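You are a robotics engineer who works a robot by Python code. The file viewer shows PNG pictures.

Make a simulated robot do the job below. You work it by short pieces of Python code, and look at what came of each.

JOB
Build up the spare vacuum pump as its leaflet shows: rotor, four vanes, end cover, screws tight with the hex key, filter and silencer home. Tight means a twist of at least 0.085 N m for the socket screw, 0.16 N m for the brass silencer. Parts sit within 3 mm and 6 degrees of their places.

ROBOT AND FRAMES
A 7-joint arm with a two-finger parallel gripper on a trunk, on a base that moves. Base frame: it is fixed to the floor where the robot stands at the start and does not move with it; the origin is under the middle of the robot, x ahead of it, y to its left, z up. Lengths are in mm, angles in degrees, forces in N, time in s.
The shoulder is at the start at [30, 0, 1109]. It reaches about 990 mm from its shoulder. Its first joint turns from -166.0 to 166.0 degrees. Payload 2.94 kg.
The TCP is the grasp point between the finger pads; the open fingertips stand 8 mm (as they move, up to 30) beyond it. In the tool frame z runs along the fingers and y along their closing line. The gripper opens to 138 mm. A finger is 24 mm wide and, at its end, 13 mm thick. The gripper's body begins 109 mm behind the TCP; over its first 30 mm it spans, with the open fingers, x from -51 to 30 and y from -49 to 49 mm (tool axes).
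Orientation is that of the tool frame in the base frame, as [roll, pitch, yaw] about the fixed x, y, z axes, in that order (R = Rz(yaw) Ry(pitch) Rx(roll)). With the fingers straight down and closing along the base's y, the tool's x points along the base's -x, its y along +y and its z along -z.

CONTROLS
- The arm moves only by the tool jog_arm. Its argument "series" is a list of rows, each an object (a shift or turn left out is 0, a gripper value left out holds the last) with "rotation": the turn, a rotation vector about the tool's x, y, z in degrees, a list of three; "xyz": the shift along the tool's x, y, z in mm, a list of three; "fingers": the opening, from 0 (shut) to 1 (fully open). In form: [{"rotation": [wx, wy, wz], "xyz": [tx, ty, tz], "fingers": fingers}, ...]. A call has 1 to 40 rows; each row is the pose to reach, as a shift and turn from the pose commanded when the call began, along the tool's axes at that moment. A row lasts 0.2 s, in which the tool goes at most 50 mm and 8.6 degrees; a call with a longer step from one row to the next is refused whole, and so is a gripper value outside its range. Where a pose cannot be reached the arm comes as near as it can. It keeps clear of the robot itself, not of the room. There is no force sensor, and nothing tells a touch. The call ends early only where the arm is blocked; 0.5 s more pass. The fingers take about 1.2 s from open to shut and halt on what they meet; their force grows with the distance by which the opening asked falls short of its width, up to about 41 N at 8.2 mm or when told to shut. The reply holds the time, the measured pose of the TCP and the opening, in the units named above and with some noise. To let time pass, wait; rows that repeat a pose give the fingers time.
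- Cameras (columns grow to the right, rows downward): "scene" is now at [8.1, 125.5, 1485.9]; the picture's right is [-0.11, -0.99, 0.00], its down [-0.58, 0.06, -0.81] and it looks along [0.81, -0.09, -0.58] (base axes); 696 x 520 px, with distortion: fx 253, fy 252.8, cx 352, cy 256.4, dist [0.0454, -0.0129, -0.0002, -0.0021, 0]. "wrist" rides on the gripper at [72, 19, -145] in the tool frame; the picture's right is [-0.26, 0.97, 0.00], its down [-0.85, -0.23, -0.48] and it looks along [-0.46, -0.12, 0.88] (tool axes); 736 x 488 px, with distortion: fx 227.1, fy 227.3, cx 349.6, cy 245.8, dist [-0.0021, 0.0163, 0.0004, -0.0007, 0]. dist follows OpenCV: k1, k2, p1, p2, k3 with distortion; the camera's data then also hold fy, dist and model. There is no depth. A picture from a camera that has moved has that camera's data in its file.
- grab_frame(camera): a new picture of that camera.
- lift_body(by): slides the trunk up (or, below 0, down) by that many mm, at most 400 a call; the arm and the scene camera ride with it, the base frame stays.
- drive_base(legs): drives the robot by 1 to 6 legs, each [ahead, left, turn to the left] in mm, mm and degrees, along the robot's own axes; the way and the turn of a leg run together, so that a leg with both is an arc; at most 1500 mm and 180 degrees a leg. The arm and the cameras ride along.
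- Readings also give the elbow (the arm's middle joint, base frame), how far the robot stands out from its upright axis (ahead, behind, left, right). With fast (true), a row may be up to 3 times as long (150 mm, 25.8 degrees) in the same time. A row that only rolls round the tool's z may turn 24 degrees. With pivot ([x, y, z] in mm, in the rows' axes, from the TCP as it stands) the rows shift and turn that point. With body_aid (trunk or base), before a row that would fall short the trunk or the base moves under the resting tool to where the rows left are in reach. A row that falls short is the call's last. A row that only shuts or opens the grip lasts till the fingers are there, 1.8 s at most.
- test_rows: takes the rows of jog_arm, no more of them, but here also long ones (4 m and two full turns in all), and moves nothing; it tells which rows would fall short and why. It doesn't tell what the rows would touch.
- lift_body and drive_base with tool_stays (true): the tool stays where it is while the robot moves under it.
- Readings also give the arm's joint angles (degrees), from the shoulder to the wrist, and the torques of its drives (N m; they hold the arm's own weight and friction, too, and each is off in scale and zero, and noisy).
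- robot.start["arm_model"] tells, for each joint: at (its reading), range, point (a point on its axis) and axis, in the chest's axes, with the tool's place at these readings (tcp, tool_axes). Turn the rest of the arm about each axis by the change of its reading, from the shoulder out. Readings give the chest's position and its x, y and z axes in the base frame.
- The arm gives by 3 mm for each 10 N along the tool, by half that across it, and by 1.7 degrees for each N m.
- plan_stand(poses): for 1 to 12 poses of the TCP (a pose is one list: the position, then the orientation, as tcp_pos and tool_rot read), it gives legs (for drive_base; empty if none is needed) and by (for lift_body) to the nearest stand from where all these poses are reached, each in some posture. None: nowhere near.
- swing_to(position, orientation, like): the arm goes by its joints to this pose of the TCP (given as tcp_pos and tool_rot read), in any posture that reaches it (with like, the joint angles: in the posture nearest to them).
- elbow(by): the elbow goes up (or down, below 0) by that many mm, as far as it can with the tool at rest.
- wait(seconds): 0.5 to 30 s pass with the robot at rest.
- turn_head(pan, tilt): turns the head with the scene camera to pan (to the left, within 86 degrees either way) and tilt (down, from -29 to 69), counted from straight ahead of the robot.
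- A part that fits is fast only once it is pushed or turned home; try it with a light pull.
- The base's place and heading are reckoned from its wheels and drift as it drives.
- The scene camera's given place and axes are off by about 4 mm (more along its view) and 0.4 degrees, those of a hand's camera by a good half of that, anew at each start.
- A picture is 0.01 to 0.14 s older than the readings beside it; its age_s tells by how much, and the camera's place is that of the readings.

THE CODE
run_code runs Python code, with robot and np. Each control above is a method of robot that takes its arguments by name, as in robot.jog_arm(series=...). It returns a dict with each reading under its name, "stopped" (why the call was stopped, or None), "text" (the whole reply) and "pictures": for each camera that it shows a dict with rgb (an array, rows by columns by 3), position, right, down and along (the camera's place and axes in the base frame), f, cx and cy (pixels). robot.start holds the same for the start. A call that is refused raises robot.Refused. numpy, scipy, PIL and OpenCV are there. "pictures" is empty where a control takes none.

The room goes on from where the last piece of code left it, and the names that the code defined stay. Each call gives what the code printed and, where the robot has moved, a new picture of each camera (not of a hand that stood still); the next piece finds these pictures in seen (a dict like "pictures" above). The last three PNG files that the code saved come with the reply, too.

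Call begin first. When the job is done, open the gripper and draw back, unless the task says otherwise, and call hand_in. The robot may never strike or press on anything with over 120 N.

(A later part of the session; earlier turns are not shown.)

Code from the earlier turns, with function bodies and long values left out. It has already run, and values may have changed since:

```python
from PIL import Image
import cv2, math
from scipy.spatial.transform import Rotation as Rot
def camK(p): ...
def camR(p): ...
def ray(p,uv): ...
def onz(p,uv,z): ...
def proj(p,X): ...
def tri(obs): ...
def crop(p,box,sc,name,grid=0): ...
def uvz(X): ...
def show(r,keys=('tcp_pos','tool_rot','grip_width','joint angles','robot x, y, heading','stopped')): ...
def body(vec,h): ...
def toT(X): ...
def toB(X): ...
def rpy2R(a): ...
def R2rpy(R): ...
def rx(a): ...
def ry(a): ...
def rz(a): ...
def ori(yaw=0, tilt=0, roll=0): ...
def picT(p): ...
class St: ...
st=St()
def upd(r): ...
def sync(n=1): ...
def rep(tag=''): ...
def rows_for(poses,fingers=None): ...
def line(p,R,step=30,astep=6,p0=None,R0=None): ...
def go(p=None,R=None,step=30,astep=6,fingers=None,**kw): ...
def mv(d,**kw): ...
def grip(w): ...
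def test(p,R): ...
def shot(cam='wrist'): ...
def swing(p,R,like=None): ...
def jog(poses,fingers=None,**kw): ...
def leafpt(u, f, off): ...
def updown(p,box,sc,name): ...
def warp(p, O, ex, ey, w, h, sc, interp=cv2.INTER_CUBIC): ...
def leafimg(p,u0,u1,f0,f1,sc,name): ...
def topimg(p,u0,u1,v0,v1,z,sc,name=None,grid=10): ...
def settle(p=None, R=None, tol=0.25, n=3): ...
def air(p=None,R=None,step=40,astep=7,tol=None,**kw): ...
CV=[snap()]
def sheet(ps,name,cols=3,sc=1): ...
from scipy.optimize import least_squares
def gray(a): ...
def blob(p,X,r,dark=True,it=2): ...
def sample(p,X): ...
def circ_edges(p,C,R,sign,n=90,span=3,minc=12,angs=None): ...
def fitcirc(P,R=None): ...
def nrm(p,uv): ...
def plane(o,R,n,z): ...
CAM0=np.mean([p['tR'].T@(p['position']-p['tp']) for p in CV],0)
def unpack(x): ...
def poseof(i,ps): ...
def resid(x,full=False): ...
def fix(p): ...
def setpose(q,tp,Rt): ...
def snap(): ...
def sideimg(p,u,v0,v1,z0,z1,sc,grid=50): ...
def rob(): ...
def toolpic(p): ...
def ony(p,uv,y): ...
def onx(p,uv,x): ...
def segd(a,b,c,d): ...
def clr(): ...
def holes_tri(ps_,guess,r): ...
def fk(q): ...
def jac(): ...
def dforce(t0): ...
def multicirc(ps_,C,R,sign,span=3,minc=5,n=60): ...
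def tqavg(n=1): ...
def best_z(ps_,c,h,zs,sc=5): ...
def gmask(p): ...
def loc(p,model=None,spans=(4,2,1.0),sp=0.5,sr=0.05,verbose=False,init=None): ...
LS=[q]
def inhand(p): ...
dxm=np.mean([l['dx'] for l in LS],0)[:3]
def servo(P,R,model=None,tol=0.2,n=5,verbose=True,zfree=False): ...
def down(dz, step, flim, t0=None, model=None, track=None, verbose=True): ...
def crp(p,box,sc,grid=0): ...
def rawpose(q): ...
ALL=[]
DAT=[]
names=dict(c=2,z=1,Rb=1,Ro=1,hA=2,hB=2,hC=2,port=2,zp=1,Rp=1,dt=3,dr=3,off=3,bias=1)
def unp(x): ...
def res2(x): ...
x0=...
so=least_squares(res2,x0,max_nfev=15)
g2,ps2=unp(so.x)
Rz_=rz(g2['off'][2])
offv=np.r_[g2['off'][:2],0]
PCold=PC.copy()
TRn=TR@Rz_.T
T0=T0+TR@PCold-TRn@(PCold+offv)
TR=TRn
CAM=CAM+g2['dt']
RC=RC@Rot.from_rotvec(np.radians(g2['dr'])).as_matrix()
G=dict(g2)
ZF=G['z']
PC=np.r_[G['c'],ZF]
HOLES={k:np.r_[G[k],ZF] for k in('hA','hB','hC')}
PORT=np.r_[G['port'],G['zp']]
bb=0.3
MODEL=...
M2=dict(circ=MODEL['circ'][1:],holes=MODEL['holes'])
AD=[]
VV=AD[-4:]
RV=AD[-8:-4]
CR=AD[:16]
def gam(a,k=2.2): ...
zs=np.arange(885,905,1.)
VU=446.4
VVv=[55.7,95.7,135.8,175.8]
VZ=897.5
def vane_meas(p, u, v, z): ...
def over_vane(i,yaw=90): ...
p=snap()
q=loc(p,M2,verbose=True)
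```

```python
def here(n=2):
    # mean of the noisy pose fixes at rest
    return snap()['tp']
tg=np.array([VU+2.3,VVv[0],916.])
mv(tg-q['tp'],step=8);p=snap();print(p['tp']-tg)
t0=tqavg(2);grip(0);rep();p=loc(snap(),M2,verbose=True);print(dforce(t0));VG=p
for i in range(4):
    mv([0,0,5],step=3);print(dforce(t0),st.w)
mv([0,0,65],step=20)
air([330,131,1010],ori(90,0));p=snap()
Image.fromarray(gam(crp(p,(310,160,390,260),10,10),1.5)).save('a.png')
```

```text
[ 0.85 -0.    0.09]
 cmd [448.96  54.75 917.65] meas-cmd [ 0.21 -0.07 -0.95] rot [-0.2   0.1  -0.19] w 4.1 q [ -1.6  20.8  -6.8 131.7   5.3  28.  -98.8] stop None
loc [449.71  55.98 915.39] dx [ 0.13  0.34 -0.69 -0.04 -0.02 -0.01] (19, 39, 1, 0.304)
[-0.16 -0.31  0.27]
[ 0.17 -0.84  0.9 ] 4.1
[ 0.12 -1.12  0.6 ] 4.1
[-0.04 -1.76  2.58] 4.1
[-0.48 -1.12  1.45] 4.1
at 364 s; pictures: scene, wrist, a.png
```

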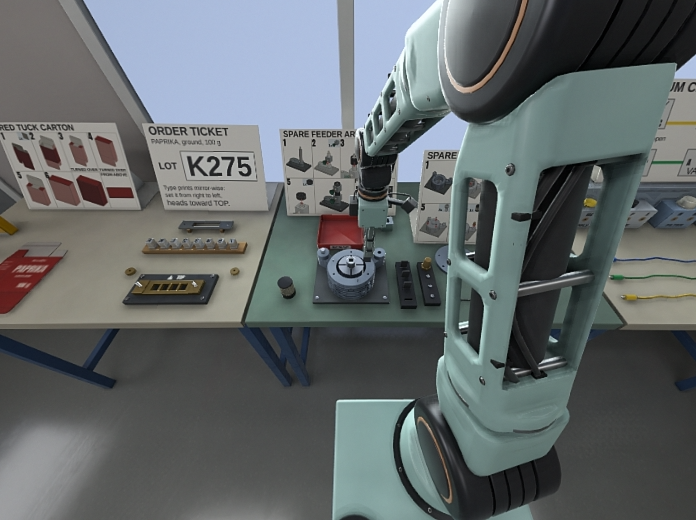

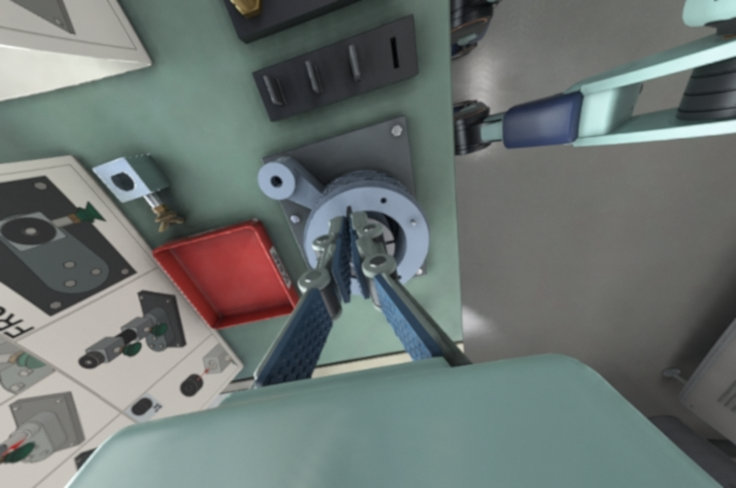

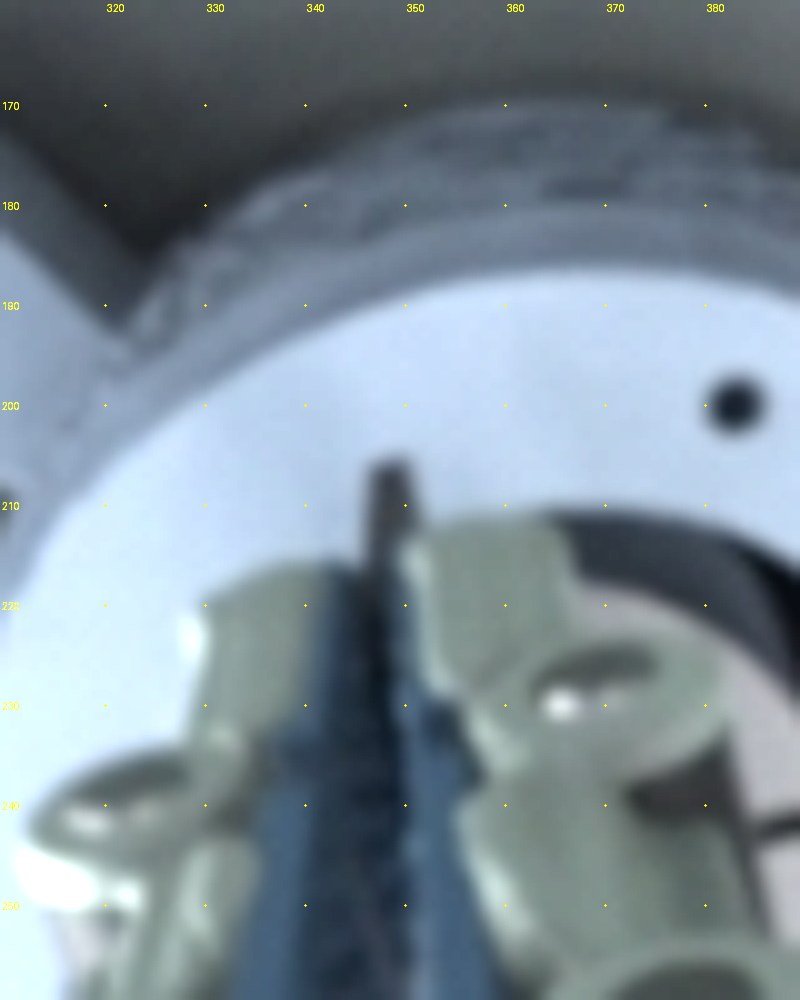

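```python
TP=toolpic(p)
for z in (54,56,58,60): print(z,onz(TP,(348.3,205.2),z))
print(onx(TP,(348.3,205.2),457-449.6))
ZR=ZF-0.8
def prof(p,A,B,across,half,n=40,step=0.05):
    A=np.array(A,float);B=np.array(B,float);t=np.arange(-half,half+1e-6,step)
    X=(A+(B-A)*np.linspace(0,1,n)[:,None])[:,None,:]+t[None,:,None]*np.array(across,float)
    return t,np.nanmean(sample(p,X).mean(-1),0)
def darkband(t,g):
    l=g[:15].mean();r=g[-15:].mean();j=g.argmin();lo=g[j]
    a=np.where(g[:j]>(l+lo)/2)[0][-1];b=j+np.where(g[j:]>(r+lo)/2)[0][0]
    return (t[a]+t[b])/2,t[b]-t[a]
for q in RV:
    out=[]
    for d in ([1,0],[0,1],[-1,0],[0,-1]):
        d=np.array(d+[0.]);c=np.array([282.2,131.7,ZR]);ac=np.abs(np.cross([0,0,1],d))
        t,g_=prof(q,c+24*d,c+33*d,ac,5);out.append(darkband(t,g_))
    print(np.array(out).T.ravel(),fitcirc(circ_edges(q,[282.2,131.7,ZR],36,-1,span=1,minc=5))[0])
sheet([gam(topimg(q,272,322,122,172,ZR,14,grid=5),1.5) for q in (RV[0],RV[1])],'a.png',2)
```

```text
54 [ 9.35  0.79 54.  ]
56 [ 8.72  0.62 56.  ]
58 [ 8.09  0.44 58.  ]
60 [ 7.46  0.27 60.  ]
[ 7.4   0.25 60.18]
[-0.18  0.02 -0.1   0.05  4.35  4.05  4.3   4.5 ] [282.31 131.36  36.15]
[-0.18  0.07 -0.28  0.12  4.65  3.95  3.75  4.05] [282.21 131.26  36.19]
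[-0.15  0.27 -0.13  0.25  3.8   4.05  4.55  3.9 ] [282.5  131.18  36.21]
[-0.1   0.1  -0.13  0.15  4.    3.7   4.05  4.6 ] [282.4  131.39  36.15]
at 364 s; pictures: a.png
```

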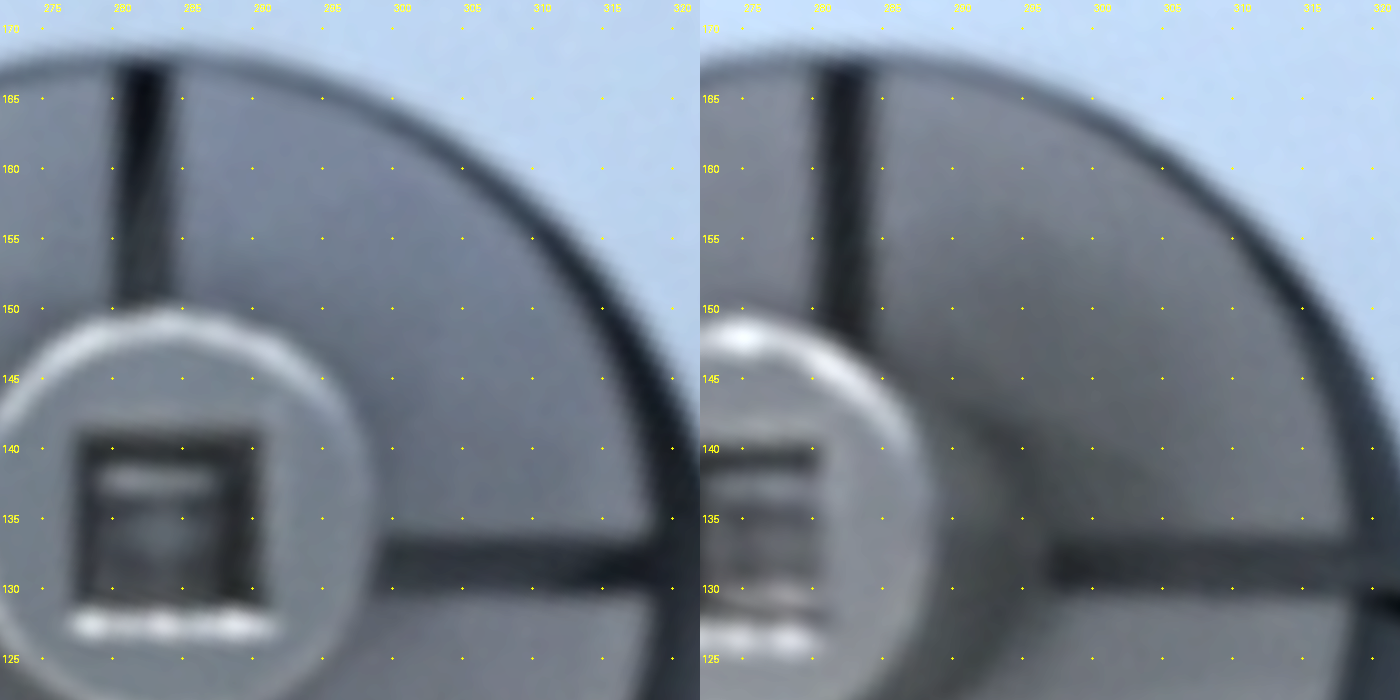

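```python
RC_=np.array([282.32,131.53])
def vane_target(yaw,xo,yo,router):
    R=ori(yaw,0);d=R[:2,0]   # tool x points outward
    return RC_+d*(router-xo)-R[:2,1]*yo,R
tgt,RVn=vane_target(89.9,8.1,0.35,36.4);print(tgt)
air(np.r_[tgt,1003],RVn,step=15);go(np.r_[tgt,997],RVn,step=5)
q=servo(np.r_[tgt,996],RVn,M2,n=4)
t0=tqavg(2)
p,hit=down(7.5,1.5,3.5,t0,M2,track=tgt)
Image.fromarray(gam(crp(p,(310,160,390,260),10,10),1.5)).save('a.png')
```

```text
[310.62 131.83]
  servo e [-2.29 -0.48  1.8 ] er [ 0.23 -0.26  0.02] (91, 105, 2, 0.097) dx [ 0.51  0.29 -0.92]
  servo e [ 0.12  0.12 -0.11] er [ 0.22 -0.21  0.  ] (84, 100, 2, 0.106) dx [ 0.57 -0.3  -0.4 ]
  servo e [ 0.96 -0.08 -0.01] er [-0.26  0.35  0.03] (93, 104, 2, 0.102) dx [ 0.37 -0.21 -0.25]
  servo e [-0.09  0.85  0.07] er [-0.26  0.32  0.03] (92, 100, 2, 0.098) dx [ 0.7  -0.12  0.26]
  cmd z 997.2 tp [309.63 131.   994.96] F [ 0.08  0.63 -1.14] (90, 100, 2, 0.089) w 4.1
  cmd z 995.7 tp [310.17 131.01 993.48] F [-0.24 -0.05 -0.84] (94, 102, 2, 0.096) w 4.1
  cmd z 994.2 tp [311.17 132.09 991.27] F [ 0.21 -1.93 -0.53] (89, 98, 2, 0.091) w 4.1
  cmd z 992.7 tp [311.2  131.82 990.26] F [ 0.47 -0.68 -0.56] (90, 98, 2, 0.098) w 4.1
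  cmd z 991.2 tp [310.33 131.72 988.31] F [ 0.43  0.6  -0.7 ] (93, 99, 3, 0.086) w 4.1
at 377 s; pictures: scene, wrist, a.png
```

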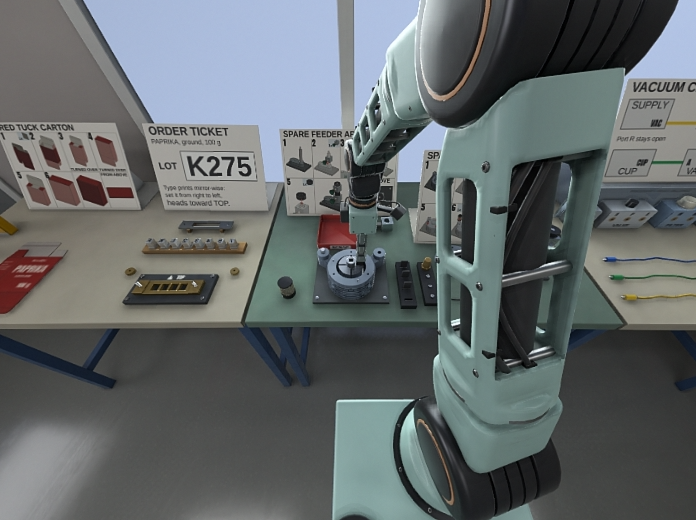

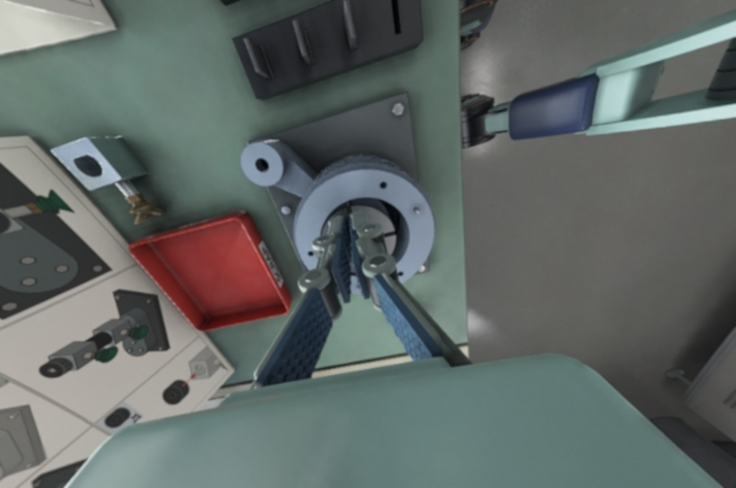

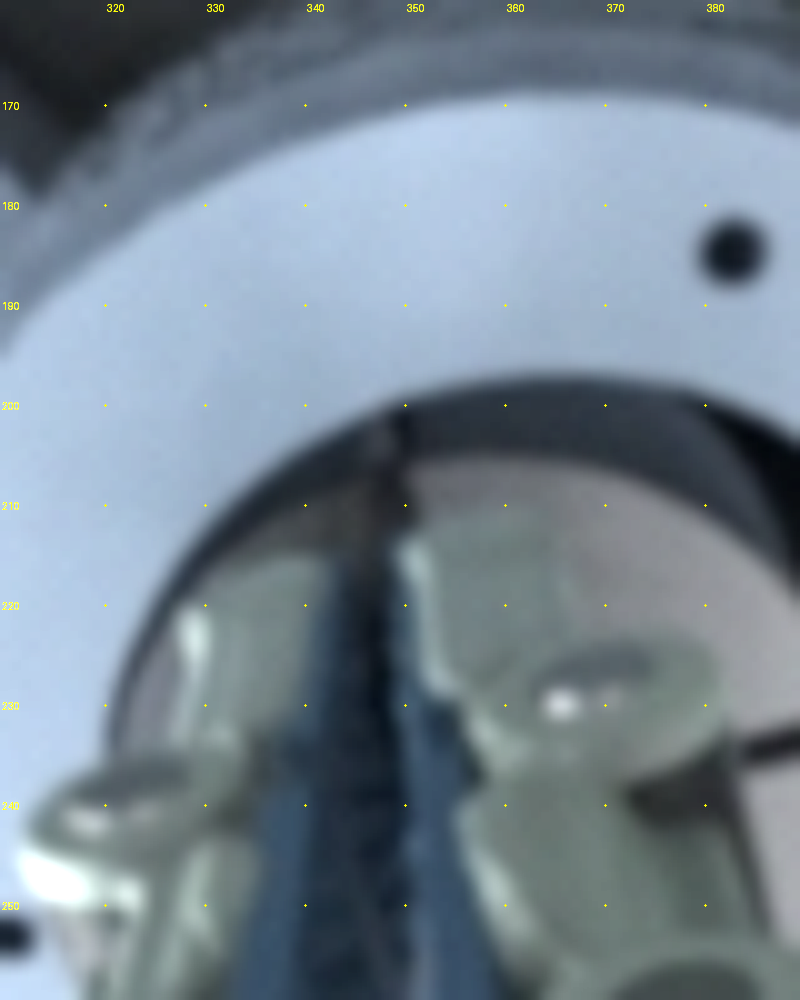

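```python
p,hit=down(p['tp'][2]-966.5,3.2,5,t0,M2,track=tgt-[0.3,0])
print(hit)
if not hit:
    grip(12);upd(robot.wait(seconds=0.5));mv([0,0,30],step=8);grip(60)
    air([325,150,1000],ori(60,0));p=loc(snap(),M2,verbose=True)
    gm=gam(topimg(p,262,332,96,166,ZR,12,grid=5),1.5);Image.fromarray(gm).save('a.png')
```

```text
cmd z 988.0 tp [310.41 131.71 985.31] F [ 0.11  1.21 -1.73] (93, 100, 3, 0.097) w 4.1
  cmd z 984.8 tp [311.46 131.71 982.3 ] F [ 0.16  0.6  -0.97] (90, 102, 3, 0.085) w 4.1
  cmd z 981.6 tp [310.35 131.61 978.81] F [ 2.56  1.32 -1.1 ] (93, 103, 3, 0.088) w 4.1
  cmd z 978.4 tp [310.42 131.53 975.48] F [ 0.15  1.35 -2.69] (96, 103, 3, 0.096) w 4.1
  cmd z 975.2 tp [310.45 131.75 971.42] F [-0.23 -1.55 -1.58] (93, 103, 3, 0.092) w 4.1
  cmd z 972.0 tp [310.49 131.66 967.95] F [ 0.07  0.13 -0.93] (90, 99, 3, 0.097) w 4.1
  cmd z 969.4 tp [310.45 131.55 965.79] F [-0.04  0.48 -0.85] (88, 97, 3, 0.079) w 4.1
False
loc [ 325.88  148.87 1000.26] dx [ 0.32  0.06 -0.49  0.01 -0.01  0.04] (99, 116, 3, 0.094)
at 391 s; pictures: scene, wrist, a.png
```

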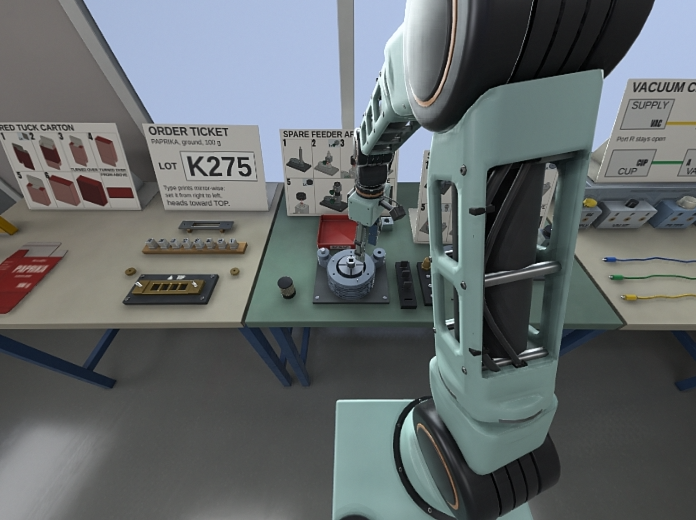

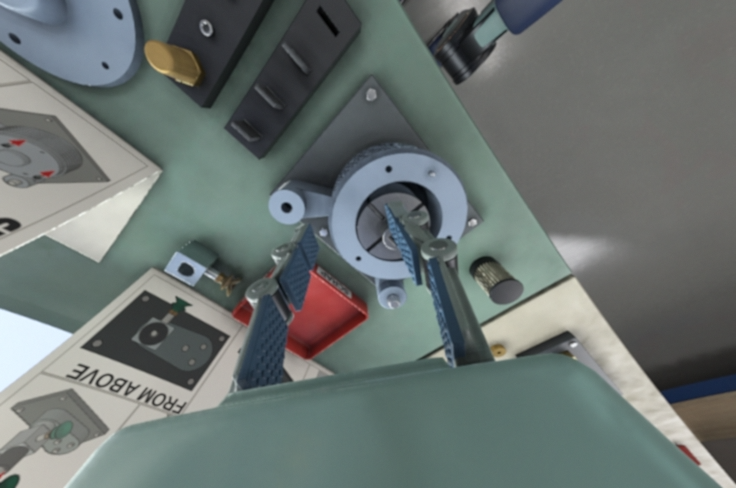

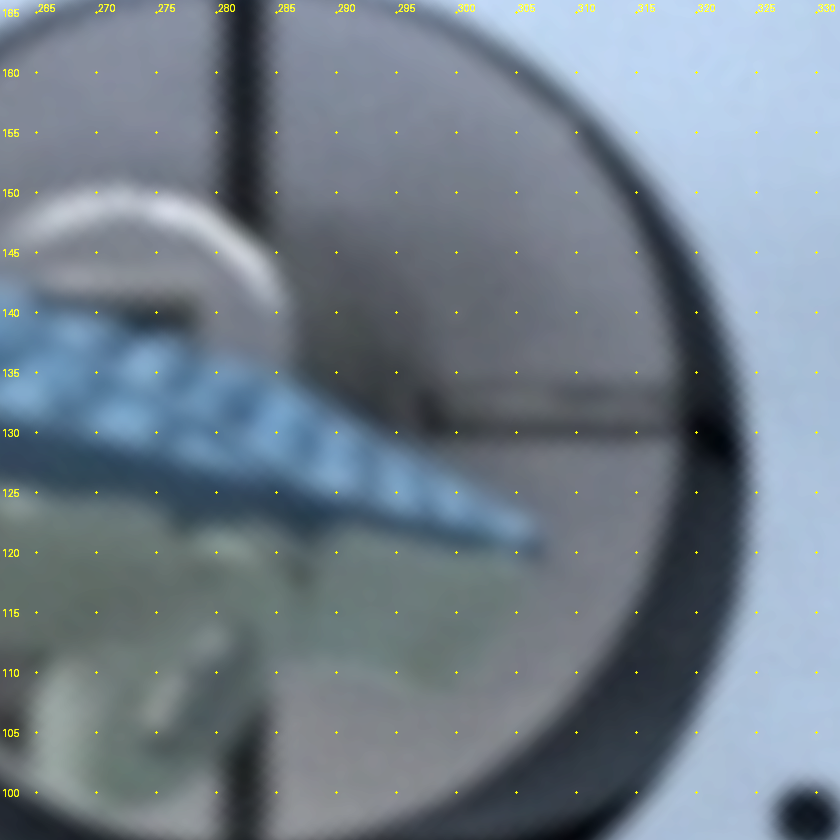

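```python
def pick_vane(i):
    P=over_vane(i);p=snap()
    # check the vane is where it is expected
    t,g_=prof(p,[VU-7,VVv[i],VZ],[VU+7,VVv[i],VZ],[0,1,0],5);print('bright line at',t[g_.argmax()],g_.max()-np.median(g_))
    chk=gam(topimg(p,426,466,VVv[i]-20,VVv[i]+20,VZ,12,grid=5),1.8)
    assert abs(t[g_.argmax()])<3
    tg=np.array([VU+2.3,VVv[i],916.]);mv(tg-p['tp'],step=8);p=snap();e=tg-p['tp'];print('err',e)
    if abs(e[1])>0.7 or abs(e[0])>1.2: mv([e[0],e[1],0]);p=snap();print('err',tg-p['tp'])
    t0=tqavg(1);grip(0);p=snap();print(st.w,p['tp'],dforce(t0));zg=p['tp'][2]
    mv([0,0,20],step=4);print(dforce(t0),st.w);mv([0,0,65],step=20)
    air([330,131,1010],ori(90,0));p=snap()
    g_=gray(p['rgb']);sub=cv2.resize(g_[198:214,340:358],None,fx=10,fy=10,interpolation=cv2.INTER_CUBIC)
    thr=(np.median(sub[:20])+sub[100:115].min())/2;ys,xs=np.where(sub[:115]<thr);ytop=ys.min()
    xc=xs[(ys>ytop+8)&(ys<ytop+28)].mean();uv=(340+(xc+.5)/10-.5,198+(ytop+.5)/10-.5)
    zb=zg-VZ+39.7;X=onz(toolpic(p),uv,zb);print('tip',uv,X)
    sheet([chk,gam(crp(p,(324,186,372,234),10,10),1.5)],'a.png',2)
    return X
X2=pick_vane(1)
```

```text
bright line at 0.6999999999999797 24.147556
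err [-0.93 -0.02  2.88]
3.9 [449.9   95.56 913.16] [-0.17  0.61 -0.27]
[-0.67 -0.97  2.39] 3.9
tip (np.float64(348.53177874186554), np.float64(207.05)) [ 7.2   0.42 55.36]
at 404 s; pictures: scene, wrist, a.png
```

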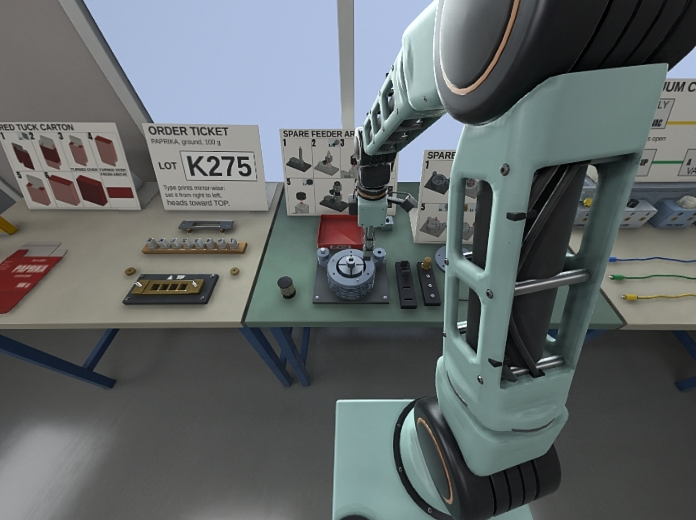

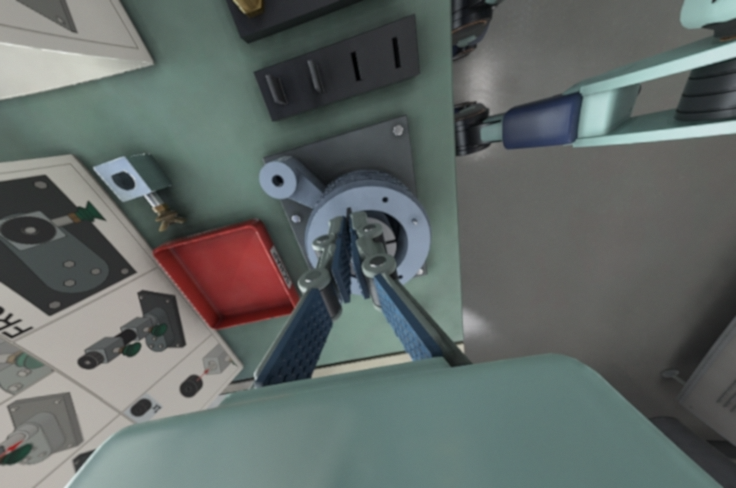

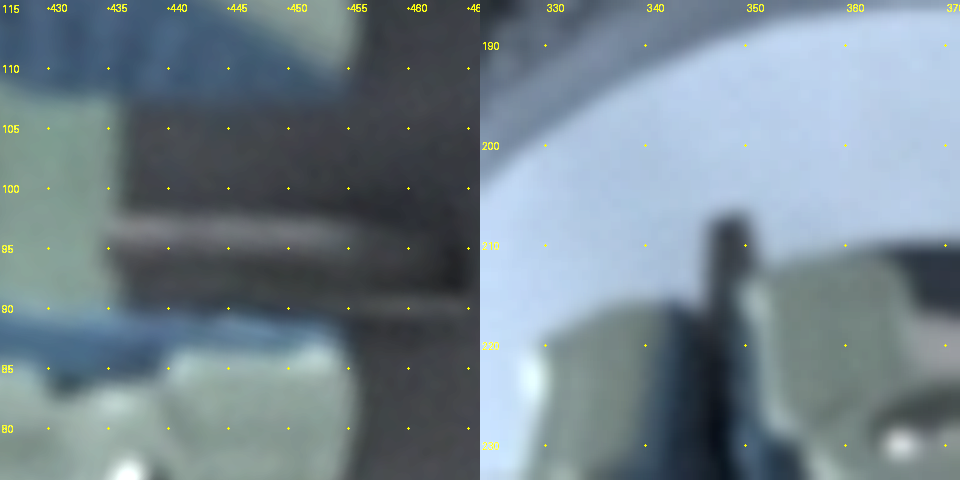

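```python
def put_vane(X,yaw,router):
    tgt,R=vane_target(yaw-0.1,X[0],X[1]*0.7,router);zc=ZR+X[2]
    if abs(yaw)>135: air([300,150,1020],ori(135,0))
    elif yaw<-45: air([282,131,1022],ori(0,0))
    air(np.r_[tgt,1022],R);go(np.r_[tgt,zc+9],R,step=8)
    q=servo(np.r_[tgt,zc+4.5],R,M2,n=4,tol=0.3)
    t0=tqavg(2)
    p,hit=down(q['tp'][2]-(zc-5),1.5,3.5,t0,M2,track=tgt)
    if hit: print('BLOCKED');return tgt,R,t0,p,False
    return finish_vane(tgt,R,t0,p)
def finish_vane(tgt,R,t0,p):
    p,hit=down(p['tp'][2]-969,3.5,5,t0,M2,track=tgt)
    if not hit and p['tp'][2]>967.5: p,hit=down(p['tp'][2]-966.7,2,5,t0,M2)
    if hit: print('BLOCKED');return tgt,R,t0,p,False
    grip(12);upd(robot.wait(seconds=0.5));mv([0,0,35],step=8)
    p=loc(snap(),M2,verbose=True)
    return tgt,R,t0,p,True
out=put_vane(X2,0,36.0)
if out[-1]:
    grip(80);air([282,170,1000],ori(0,0));p=loc(snap(),M2,verbose=True)
    Image.fromarray(gam(topimg(p,237,327,80,172,ZR,10,grid=5),1.5)).save('a.png')
```

```text
servo e [-1.23 -0.42 -5.07] er [ 0.05 -0.    0.31] (76, 87, 2, 0.112) dx [ 0.01  0.07 -0.1 ]
  servo e [-0.31 -0.2   0.06] er [ 0.11 -0.    0.27] (76, 85, 2, 0.111) dx [ 0.44  0.88 -0.31]
  servo e [ 0.8  -0.23  0.12] er [ 0.13  0.03 -0.2 ] (76, 88, 2, 0.107) dx [-0.49 -0.2  -0.67]
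  servo e [-0.28 -0.22  0.18] er [ 0.1  -0.   -0.19] (76, 88, 2, 0.104) dx [-0.6   0.28 -0.39]
  cmd z 992.4 tp [282.69 102.03 993.73] F [-0.73 -0.13  0.14] (79, 87, 2, 0.097) w 3.9
  cmd z 990.9 tp [282.84 102.38 992.27] F [-0.27 -0.24  0.04] (77, 94, 2, 0.123) w 3.9
  cmd z 989.4 tp [281.97 102.44 990.86] F [-0.46  0.54 -1.29] (80, 89, 2, 0.1) w 3.9
  cmd z 987.9 tp [282.69 102.42 988.78] F [-2.    0.58 -0.91] (76, 93, 2, 0.173) w 3.9
  cmd z 986.4 tp [282.62 102.46 987.72] F [-0.6  -0.24  0.4 ] (79, 93, 2, 0.177) w 3.9
  cmd z 984.9 tp [282.86 102.88 986.19] F [-3.33  0.46 -1.14] (77, 92, 2, 0.109) w 3.9
  cmd z 984.6 tp [282.74 102.85 986.14] F [-1.27  0.17 -0.15] (82, 92, 2, 0.09) w 3.9
  cmd z 981.1 tp [282.55 102.79 982.08] F [-0.9  -0.04 -0.54] (72, 90, 2, 0.113) w 3.9
  cmd z 977.6 tp [282.81 102.77 978.  ] F [-3.29  0.5  -1.33] (84, 95, 2, 0.12) w 3.9
  cmd z 974.1 tp [282.78 102.74 974.62] F [-3.19  0.38 -0.2 ] (73, 91, 2, 0.111) w 3.9
  cmd z 970.6 tp [282.69 102.97 970.75] F [-3.74 -0.4  -0.47] (77, 97, 2, 0.104) w 3.9
  cmd z 967.4 tp [282.75 102.81 967.96] F [-4.17  0.19 -0.35] (86, 95, 2, 0.109) w 3.9
  cmd z 966.2 tp [282.7  102.73 967.23] F [-3.46 -0.05  0.46] (75, 95, 2, 0.121) w 3.9
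loc [ 282.74  103.06 1001.24] dx [ 0.1  -0.04 -0.38 -0.01  0.02  0.01] (75, 86, 2, 0.107)
loc [281.03 170.7  998.02] dx [ 0.35  0.25 -0.2   0.01 -0.    0.03] (83, 105, 3, 0.103)
at 433 s; pictures: scene, wrist, a.png
```

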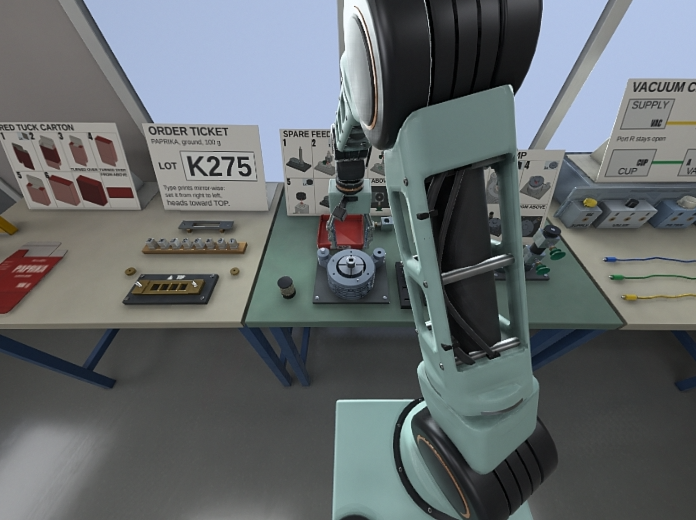

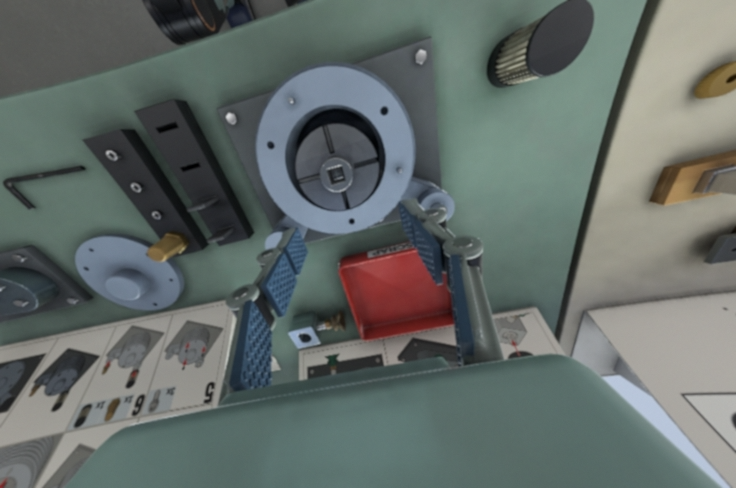

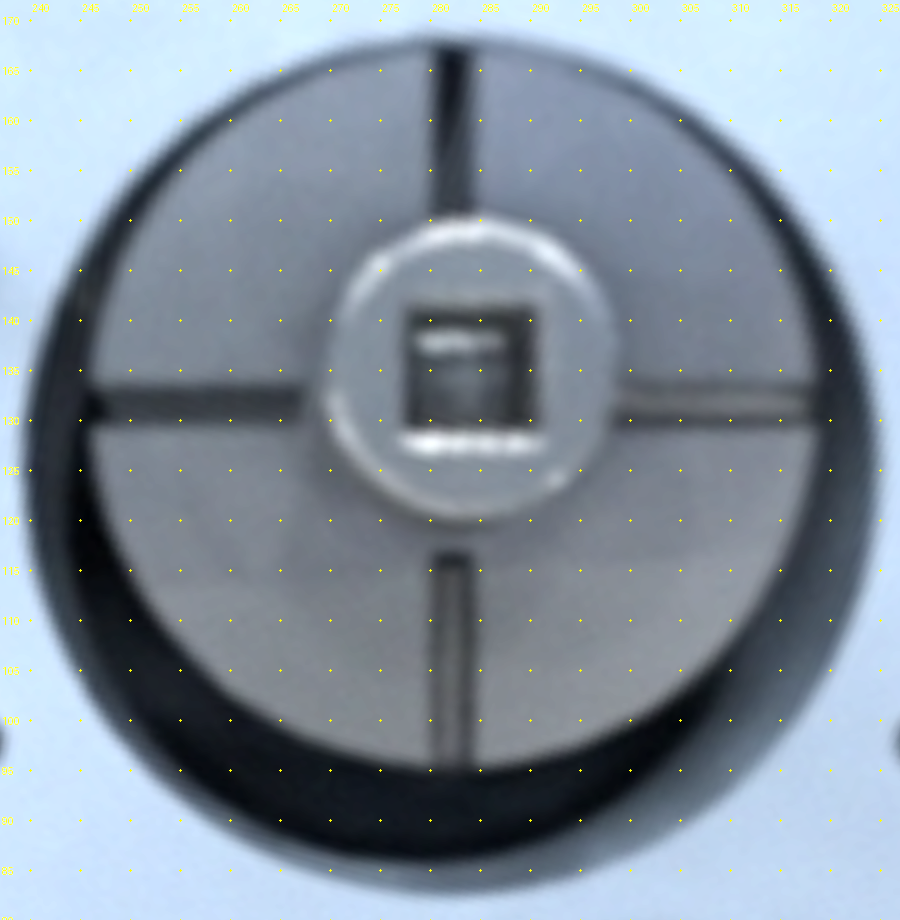

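```python
air([330,140,1000],ori(45,0))
X3=pick_vane(2)
assert abs(X3[0]-8)<2.5 and abs(X3[1])<1 and 3<st.w<5
out=put_vane(X3,-90,35.7)
```

```text
bright line at 0.899999999999979 17.868217
err [ 0.65 -0.17 -2.12]
3.9 [447.99 135.71 917.28] [ 0.38 -0.25  1.19]
[ 0.46 -1.6   3.27] 3.9
tip (np.float64(348.6018697225573), np.float64(203.45)) [ 9.15  1.02 59.48]
Traceback (most recent call last):
  File "code64", line 4, in <module>
    assert abs(X3[0]-8)<2.5 and abs(X3[1])<1 and 3<st.w<5
           ^^^^^^^^^^^^^^^^^^^^^^^^^^^^^^^^^^^^^^^^^^^^^^
AssertionError
at 448 s; pictures: scene, wrist, a.png
```

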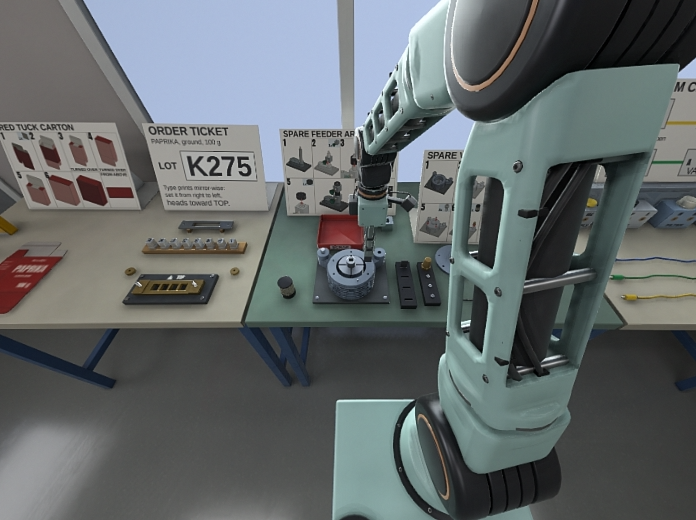

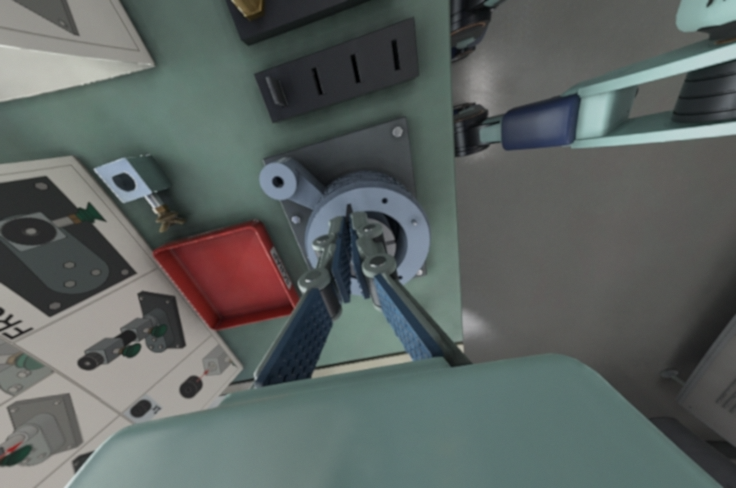

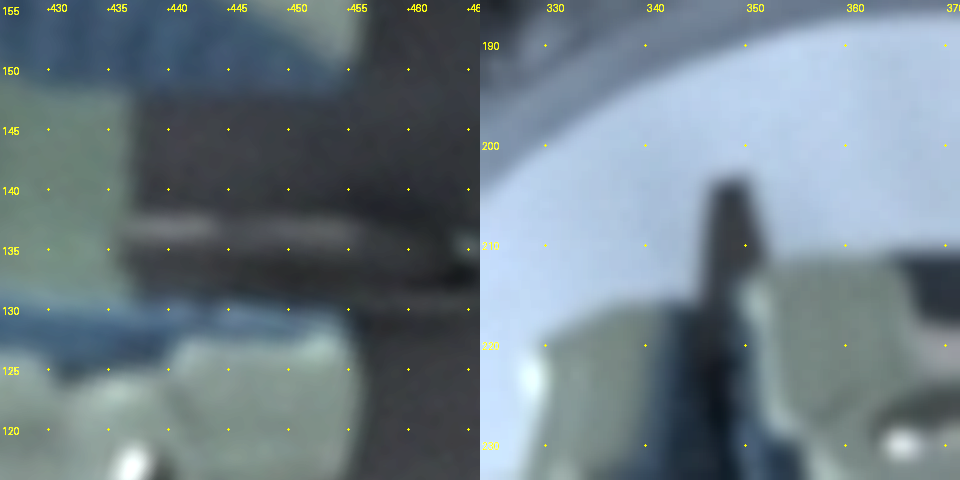

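```python
X3[1]=0.6
out=put_vane(X3,-90,35.7)
```

```text
servo e [-0.44 -1.27 -4.  ] er [-0.3   0.01  0.13] (69, 100, 3, 0.175) dx [ 0.18  0.2  -0.07]
  servo e [ 1.18 -0.15 -0.07] er [ 0.08 -0.05  0.09] (65, 91, 3, 0.138) dx [ 0.66 -0.41  0.07]
  servo e [-0.93 -0.06  0.04] er [ 0.03 -0.05  0.12] (66, 100, 3, 0.192) dx [0.27 0.55 0.17]
  servo e [ 0.07 -0.16  0.  ] er [ 0.11 -0.07  0.09] (66, 96, 3, 0.173) dx [ 0.41  0.04 -0.19]
  cmd z 997.4 tp [255.66 130.65 996.53] F [ 0.05  1.17 -0.  ] (70, 96, 3, 0.146) w 3.9
  cmd z 995.9 tp [256.38 131.   996.05] F [-0.16  0.44  3.35] (67, 96, 3, 0.172) w 3.9
  cmd z 994.4 tp [256.01 131.42 992.92] F [-0.06  0.97 -0.29] (68, 96, 3, 0.148) w 3.9
  cmd z 992.9 tp [256.04 131.33 991.76] F [-0.38  0.52 -0.59] (69, 101, 3, 0.18) w 3.9
  cmd z 991.4 tp [255.08 131.09 990.76] F [ 1.17  2.46 -0.74] (68, 95, 3, 0.163) w 3.9
  cmd z 989.9 tp [254.95 130.86 990.01] F [-0.07  2.8   0.44] (67, 91, 3, 0.126) w 3.9
  cmd z 989.4 tp [254.94 130.77 989.1 ] F [-0.28  2.68  0.13] (67, 93, 3, 0.178) w 3.9
  cmd z 985.9 tp [254.84 131.13 984.91] F [-0.26  2.22 -2.  ] (64, 92, 3, 0.148) w 3.9
  cmd z 982.4 tp [254.88 131.22 981.86] F [-0.03  1.16 -1.17] (71, 92, 3, 0.116) w 3.9
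  cmd z 978.9 tp [255.5  131.22 978.53] F [ 0.05  0.91 -0.82] (62, 96, 3, 0.17) w 3.9
  cmd z 975.4 tp [255.43 131.24 975.57] F [-0.51  0.93 -1.66] (65, 98, 3, 0.154) w 3.9
  cmd z 971.9 tp [256.02 131.5  971.44] F [-1.39  1.5  -2.11] (63, 92, 3, 0.148) w 3.9
  cmd z 969.3 tp [255.92 131.46 969.22] F [-0.94  1.78 -2.55] (67, 97, 3, 0.144) w 3.9
  cmd z 967.3 tp [256.17 131.47 967.39] F [-3.33  0.88 -1.29] (66, 100, 3, 0.16) w 3.9
  cmd z 966.8 tp [256.13 131.45 966.66] F [-3.61  1.02 -0.7 ] (66, 98, 3, 0.162) w 3.9
loc [ 257.17  131.2  1003.  ] dx [ 1.    0.21 -0.21  0.01  0.    0.02] (70, 94, 3, 0.123)
at 481 s; pictures: scene, wrist
```

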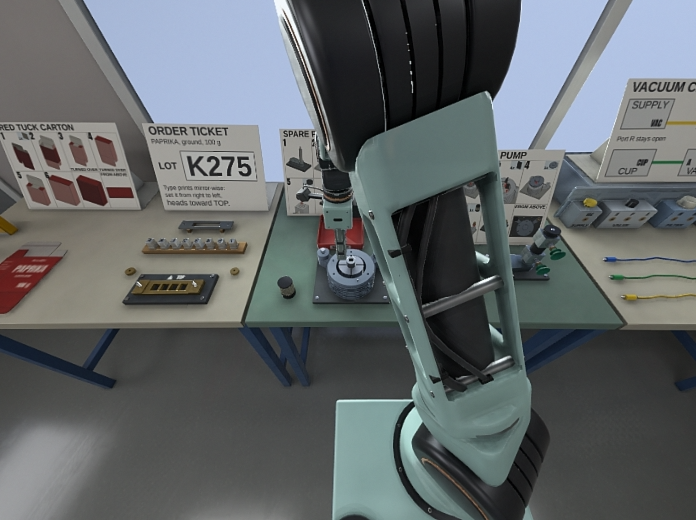

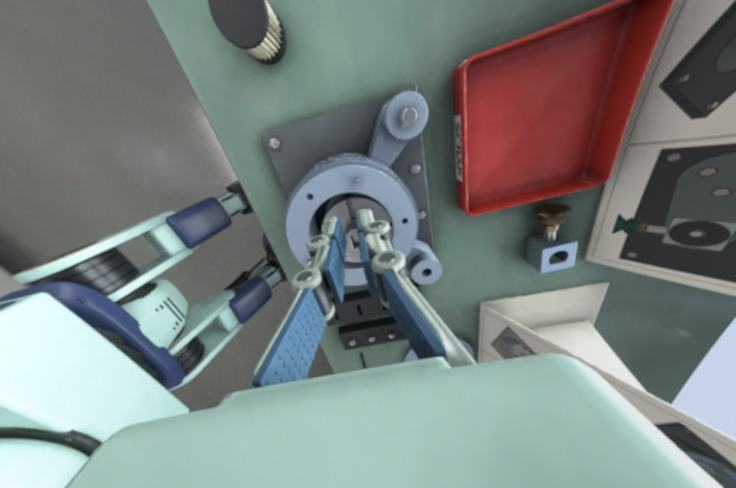

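```python
air([300,140,1005],ori(0,0))
X4=pick_vane(3);print(st.w)
```

```text
bright line at 0.7999999999999794 22.58229
err [ 0.37  0.38 -1.24]
4.0 [448.33 175.41 917.24] [ 0.63 -0.35  0.46]
[ 1.08 -0.64  0.4 ] 4.0
tip (np.float64(348.2755395683453), np.float64(204.05)) [ 8.69  0.58 59.44]
4.0
at 498 s; pictures: scene, wrist, a.png
```

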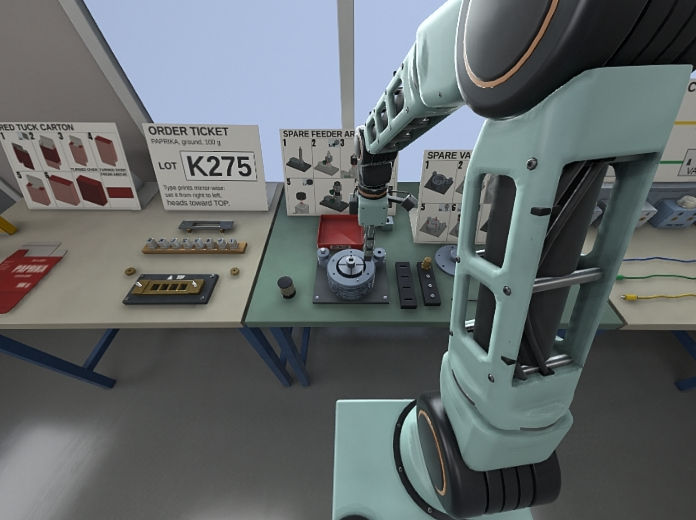

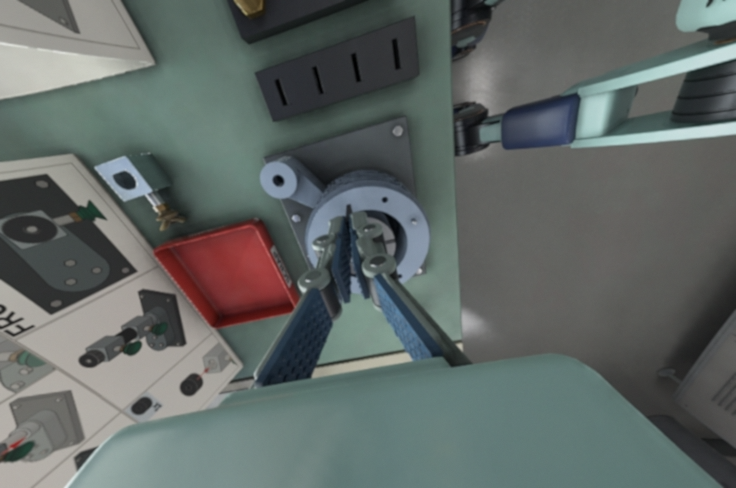

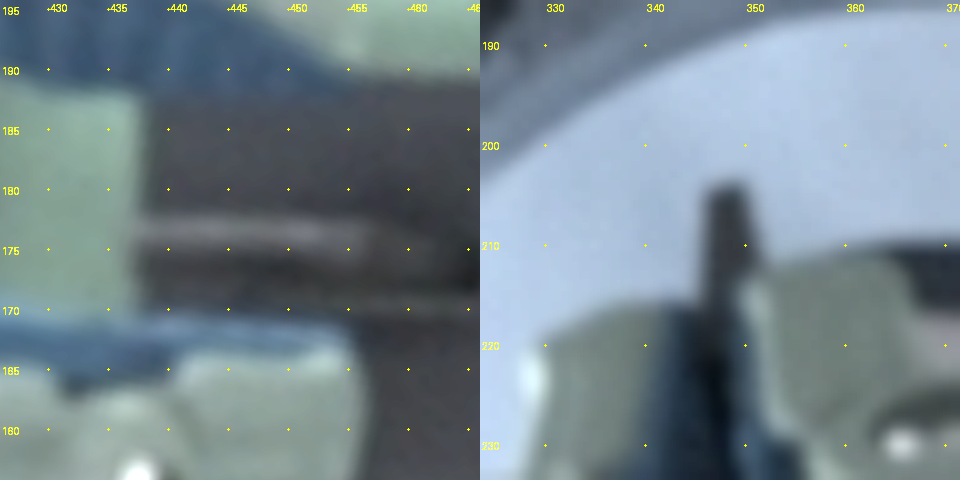

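```python
out=put_vane(X4,180,35.95);rep()
if out[-1]:
    grip(138);RV2=[]
    for P,y in [([282,120,1000],170),([282,131,1000],90),([282,170,1000],0),([282,110,1000],0)]:
        air(P,ori(y,0));RV2.append(loc(snap(),M2,verbose=True))
    sheet([gam(topimg(p,237,327,80,172,ZR,8,grid=10),1.5) for p in RV2],'a.png',2)
```

```text
servo e [-0.26  0.91 -4.93] er [ 0.25  0.04 -0.34] (62, 87, 3, 0.17) dx [ 1.09 -0.56 -0.08]
  servo e [ 0.4  -1.33 -0.27] er [-0.31  0.03  0.16] (64, 84, 3, 0.146) dx [ 0.59  0.21 -1.11]
  servo e [0.39 0.65 0.93] er [ 0.16  0.03 -0.31] (62, 83, 3, 0.143) dx [ 0.7 -0.3 -0.2]
  servo e [-0.55 -0.37 -0.13] er [0.15 0.03 0.17] (65, 86, 3, 0.134) dx [ 0.91 -0.45  0.13]
  cmd z 997.1 tp [282.5  159.09 997.39] F [-0.    0.14  0.12] (62, 82, 3, 0.146) w 4.0
  cmd z 995.6 tp [281.49 159.04 996.5 ] F [-0.04  0.01  0.33] (63, 87, 3, 0.12) w 4.0
  cmd z 994.1 tp [282.01 158.68 994.99] F [ 1.04 -0.63  0.26] (66, 85, 3, 0.15) w 4.0
  cmd z 992.6 tp [281.69 158.8  994.01] F [ 2.42 -0.5   1.12] (64, 84, 3, 0.139) w 4.0
  cmd z 991.1 tp [282.51 158.67 991.73] F [-0.31  0.23 -0.78] (65, 83, 3, 0.116) w 4.0
  cmd z 989.6 tp [282.5  159.22 991.34] F [ 0.25  0.11 -0.34] (68, 84, 3, 0.125) w 4.0
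  cmd z 989.0 tp [281.92 159.18 991.39] F [1.46 0.42 0.07] (65, 86, 3, 0.141) w 4.0
  cmd z 985.5 tp [281.6  158.74 987.56] F [2.64 0.3  0.02] (62, 84, 3, 0.15) w 4.0
  cmd z 982.0 tp [281.66 158.7  983.84] F [2.52 0.03 0.76] (63, 84, 3, 0.134) w 4.0
  cmd z 978.5 tp [282.04 158.92 979.69] F [ 0.97  0.21 -1.01] (65, 82, 3, 0.109) w 4.0
  cmd z 975.0 tp [281.92 158.91 976.69] F [2.27 0.67 0.07] (65, 83, 3, 0.11) w 4.0
  cmd z 971.5 tp [281.96 158.34 972.1 ] F [ 2.3   2.   -0.06] (65, 90, 3, 0.123) w 4.0
  cmd z 968.0 tp [282.08 158.63 970.42] F [2.89 0.7  0.65] (64, 89, 3, 0.144) w 4.0
  cmd z 966.6 tp [281.91 158.71 968.59] F [2.85 1.16 0.43] (68, 87, 3, 0.168) w 4.0
  cmd z 964.7 tp [282.   158.44 967.13] F [ 2.66  1.76 -0.37] (66, 93, 3, 0.169) w 4.0
loc [ 281.08  158.89 1000.92] dx [ 0.25 -0.48 -0.3   0.   -0.01 -0.01] (62, 92, 3, 0.117)
 cmd [281.7  158.13 999.7 ] meas-cmd [-1.18  0.06  1.1 ] rot [ 0.02 -0.18  0.3 ] w 12.2 q [   0.    26.4   21.7  104.4  -12.3   51.6 -151.8] stop None
loc [281.45 120.55 999.86] dx [ 0.61  0.43 -0.64 -0.02 -0.01 -0.  ] (107, 127, 4, 0.111)
loc [283.4  130.33 999.8 ] dx [ 0.91  0.14 -0.28 -0.01  0.    0.03] (113, 131, 4, 0.092)
loc [ 282.56  169.31 1001.92] dx [ 0.02 -0.32  0.13  0.01 -0.02  0.07] (107, 129, 4, 0.099)
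loc [281.23 110.52 999.88] dx [ 0.33  0.1  -0.37  0.01 -0.02  0.  ] (111, 135, 4, 0.113)
at 541 s; pictures: scene, wrist, a.png
```

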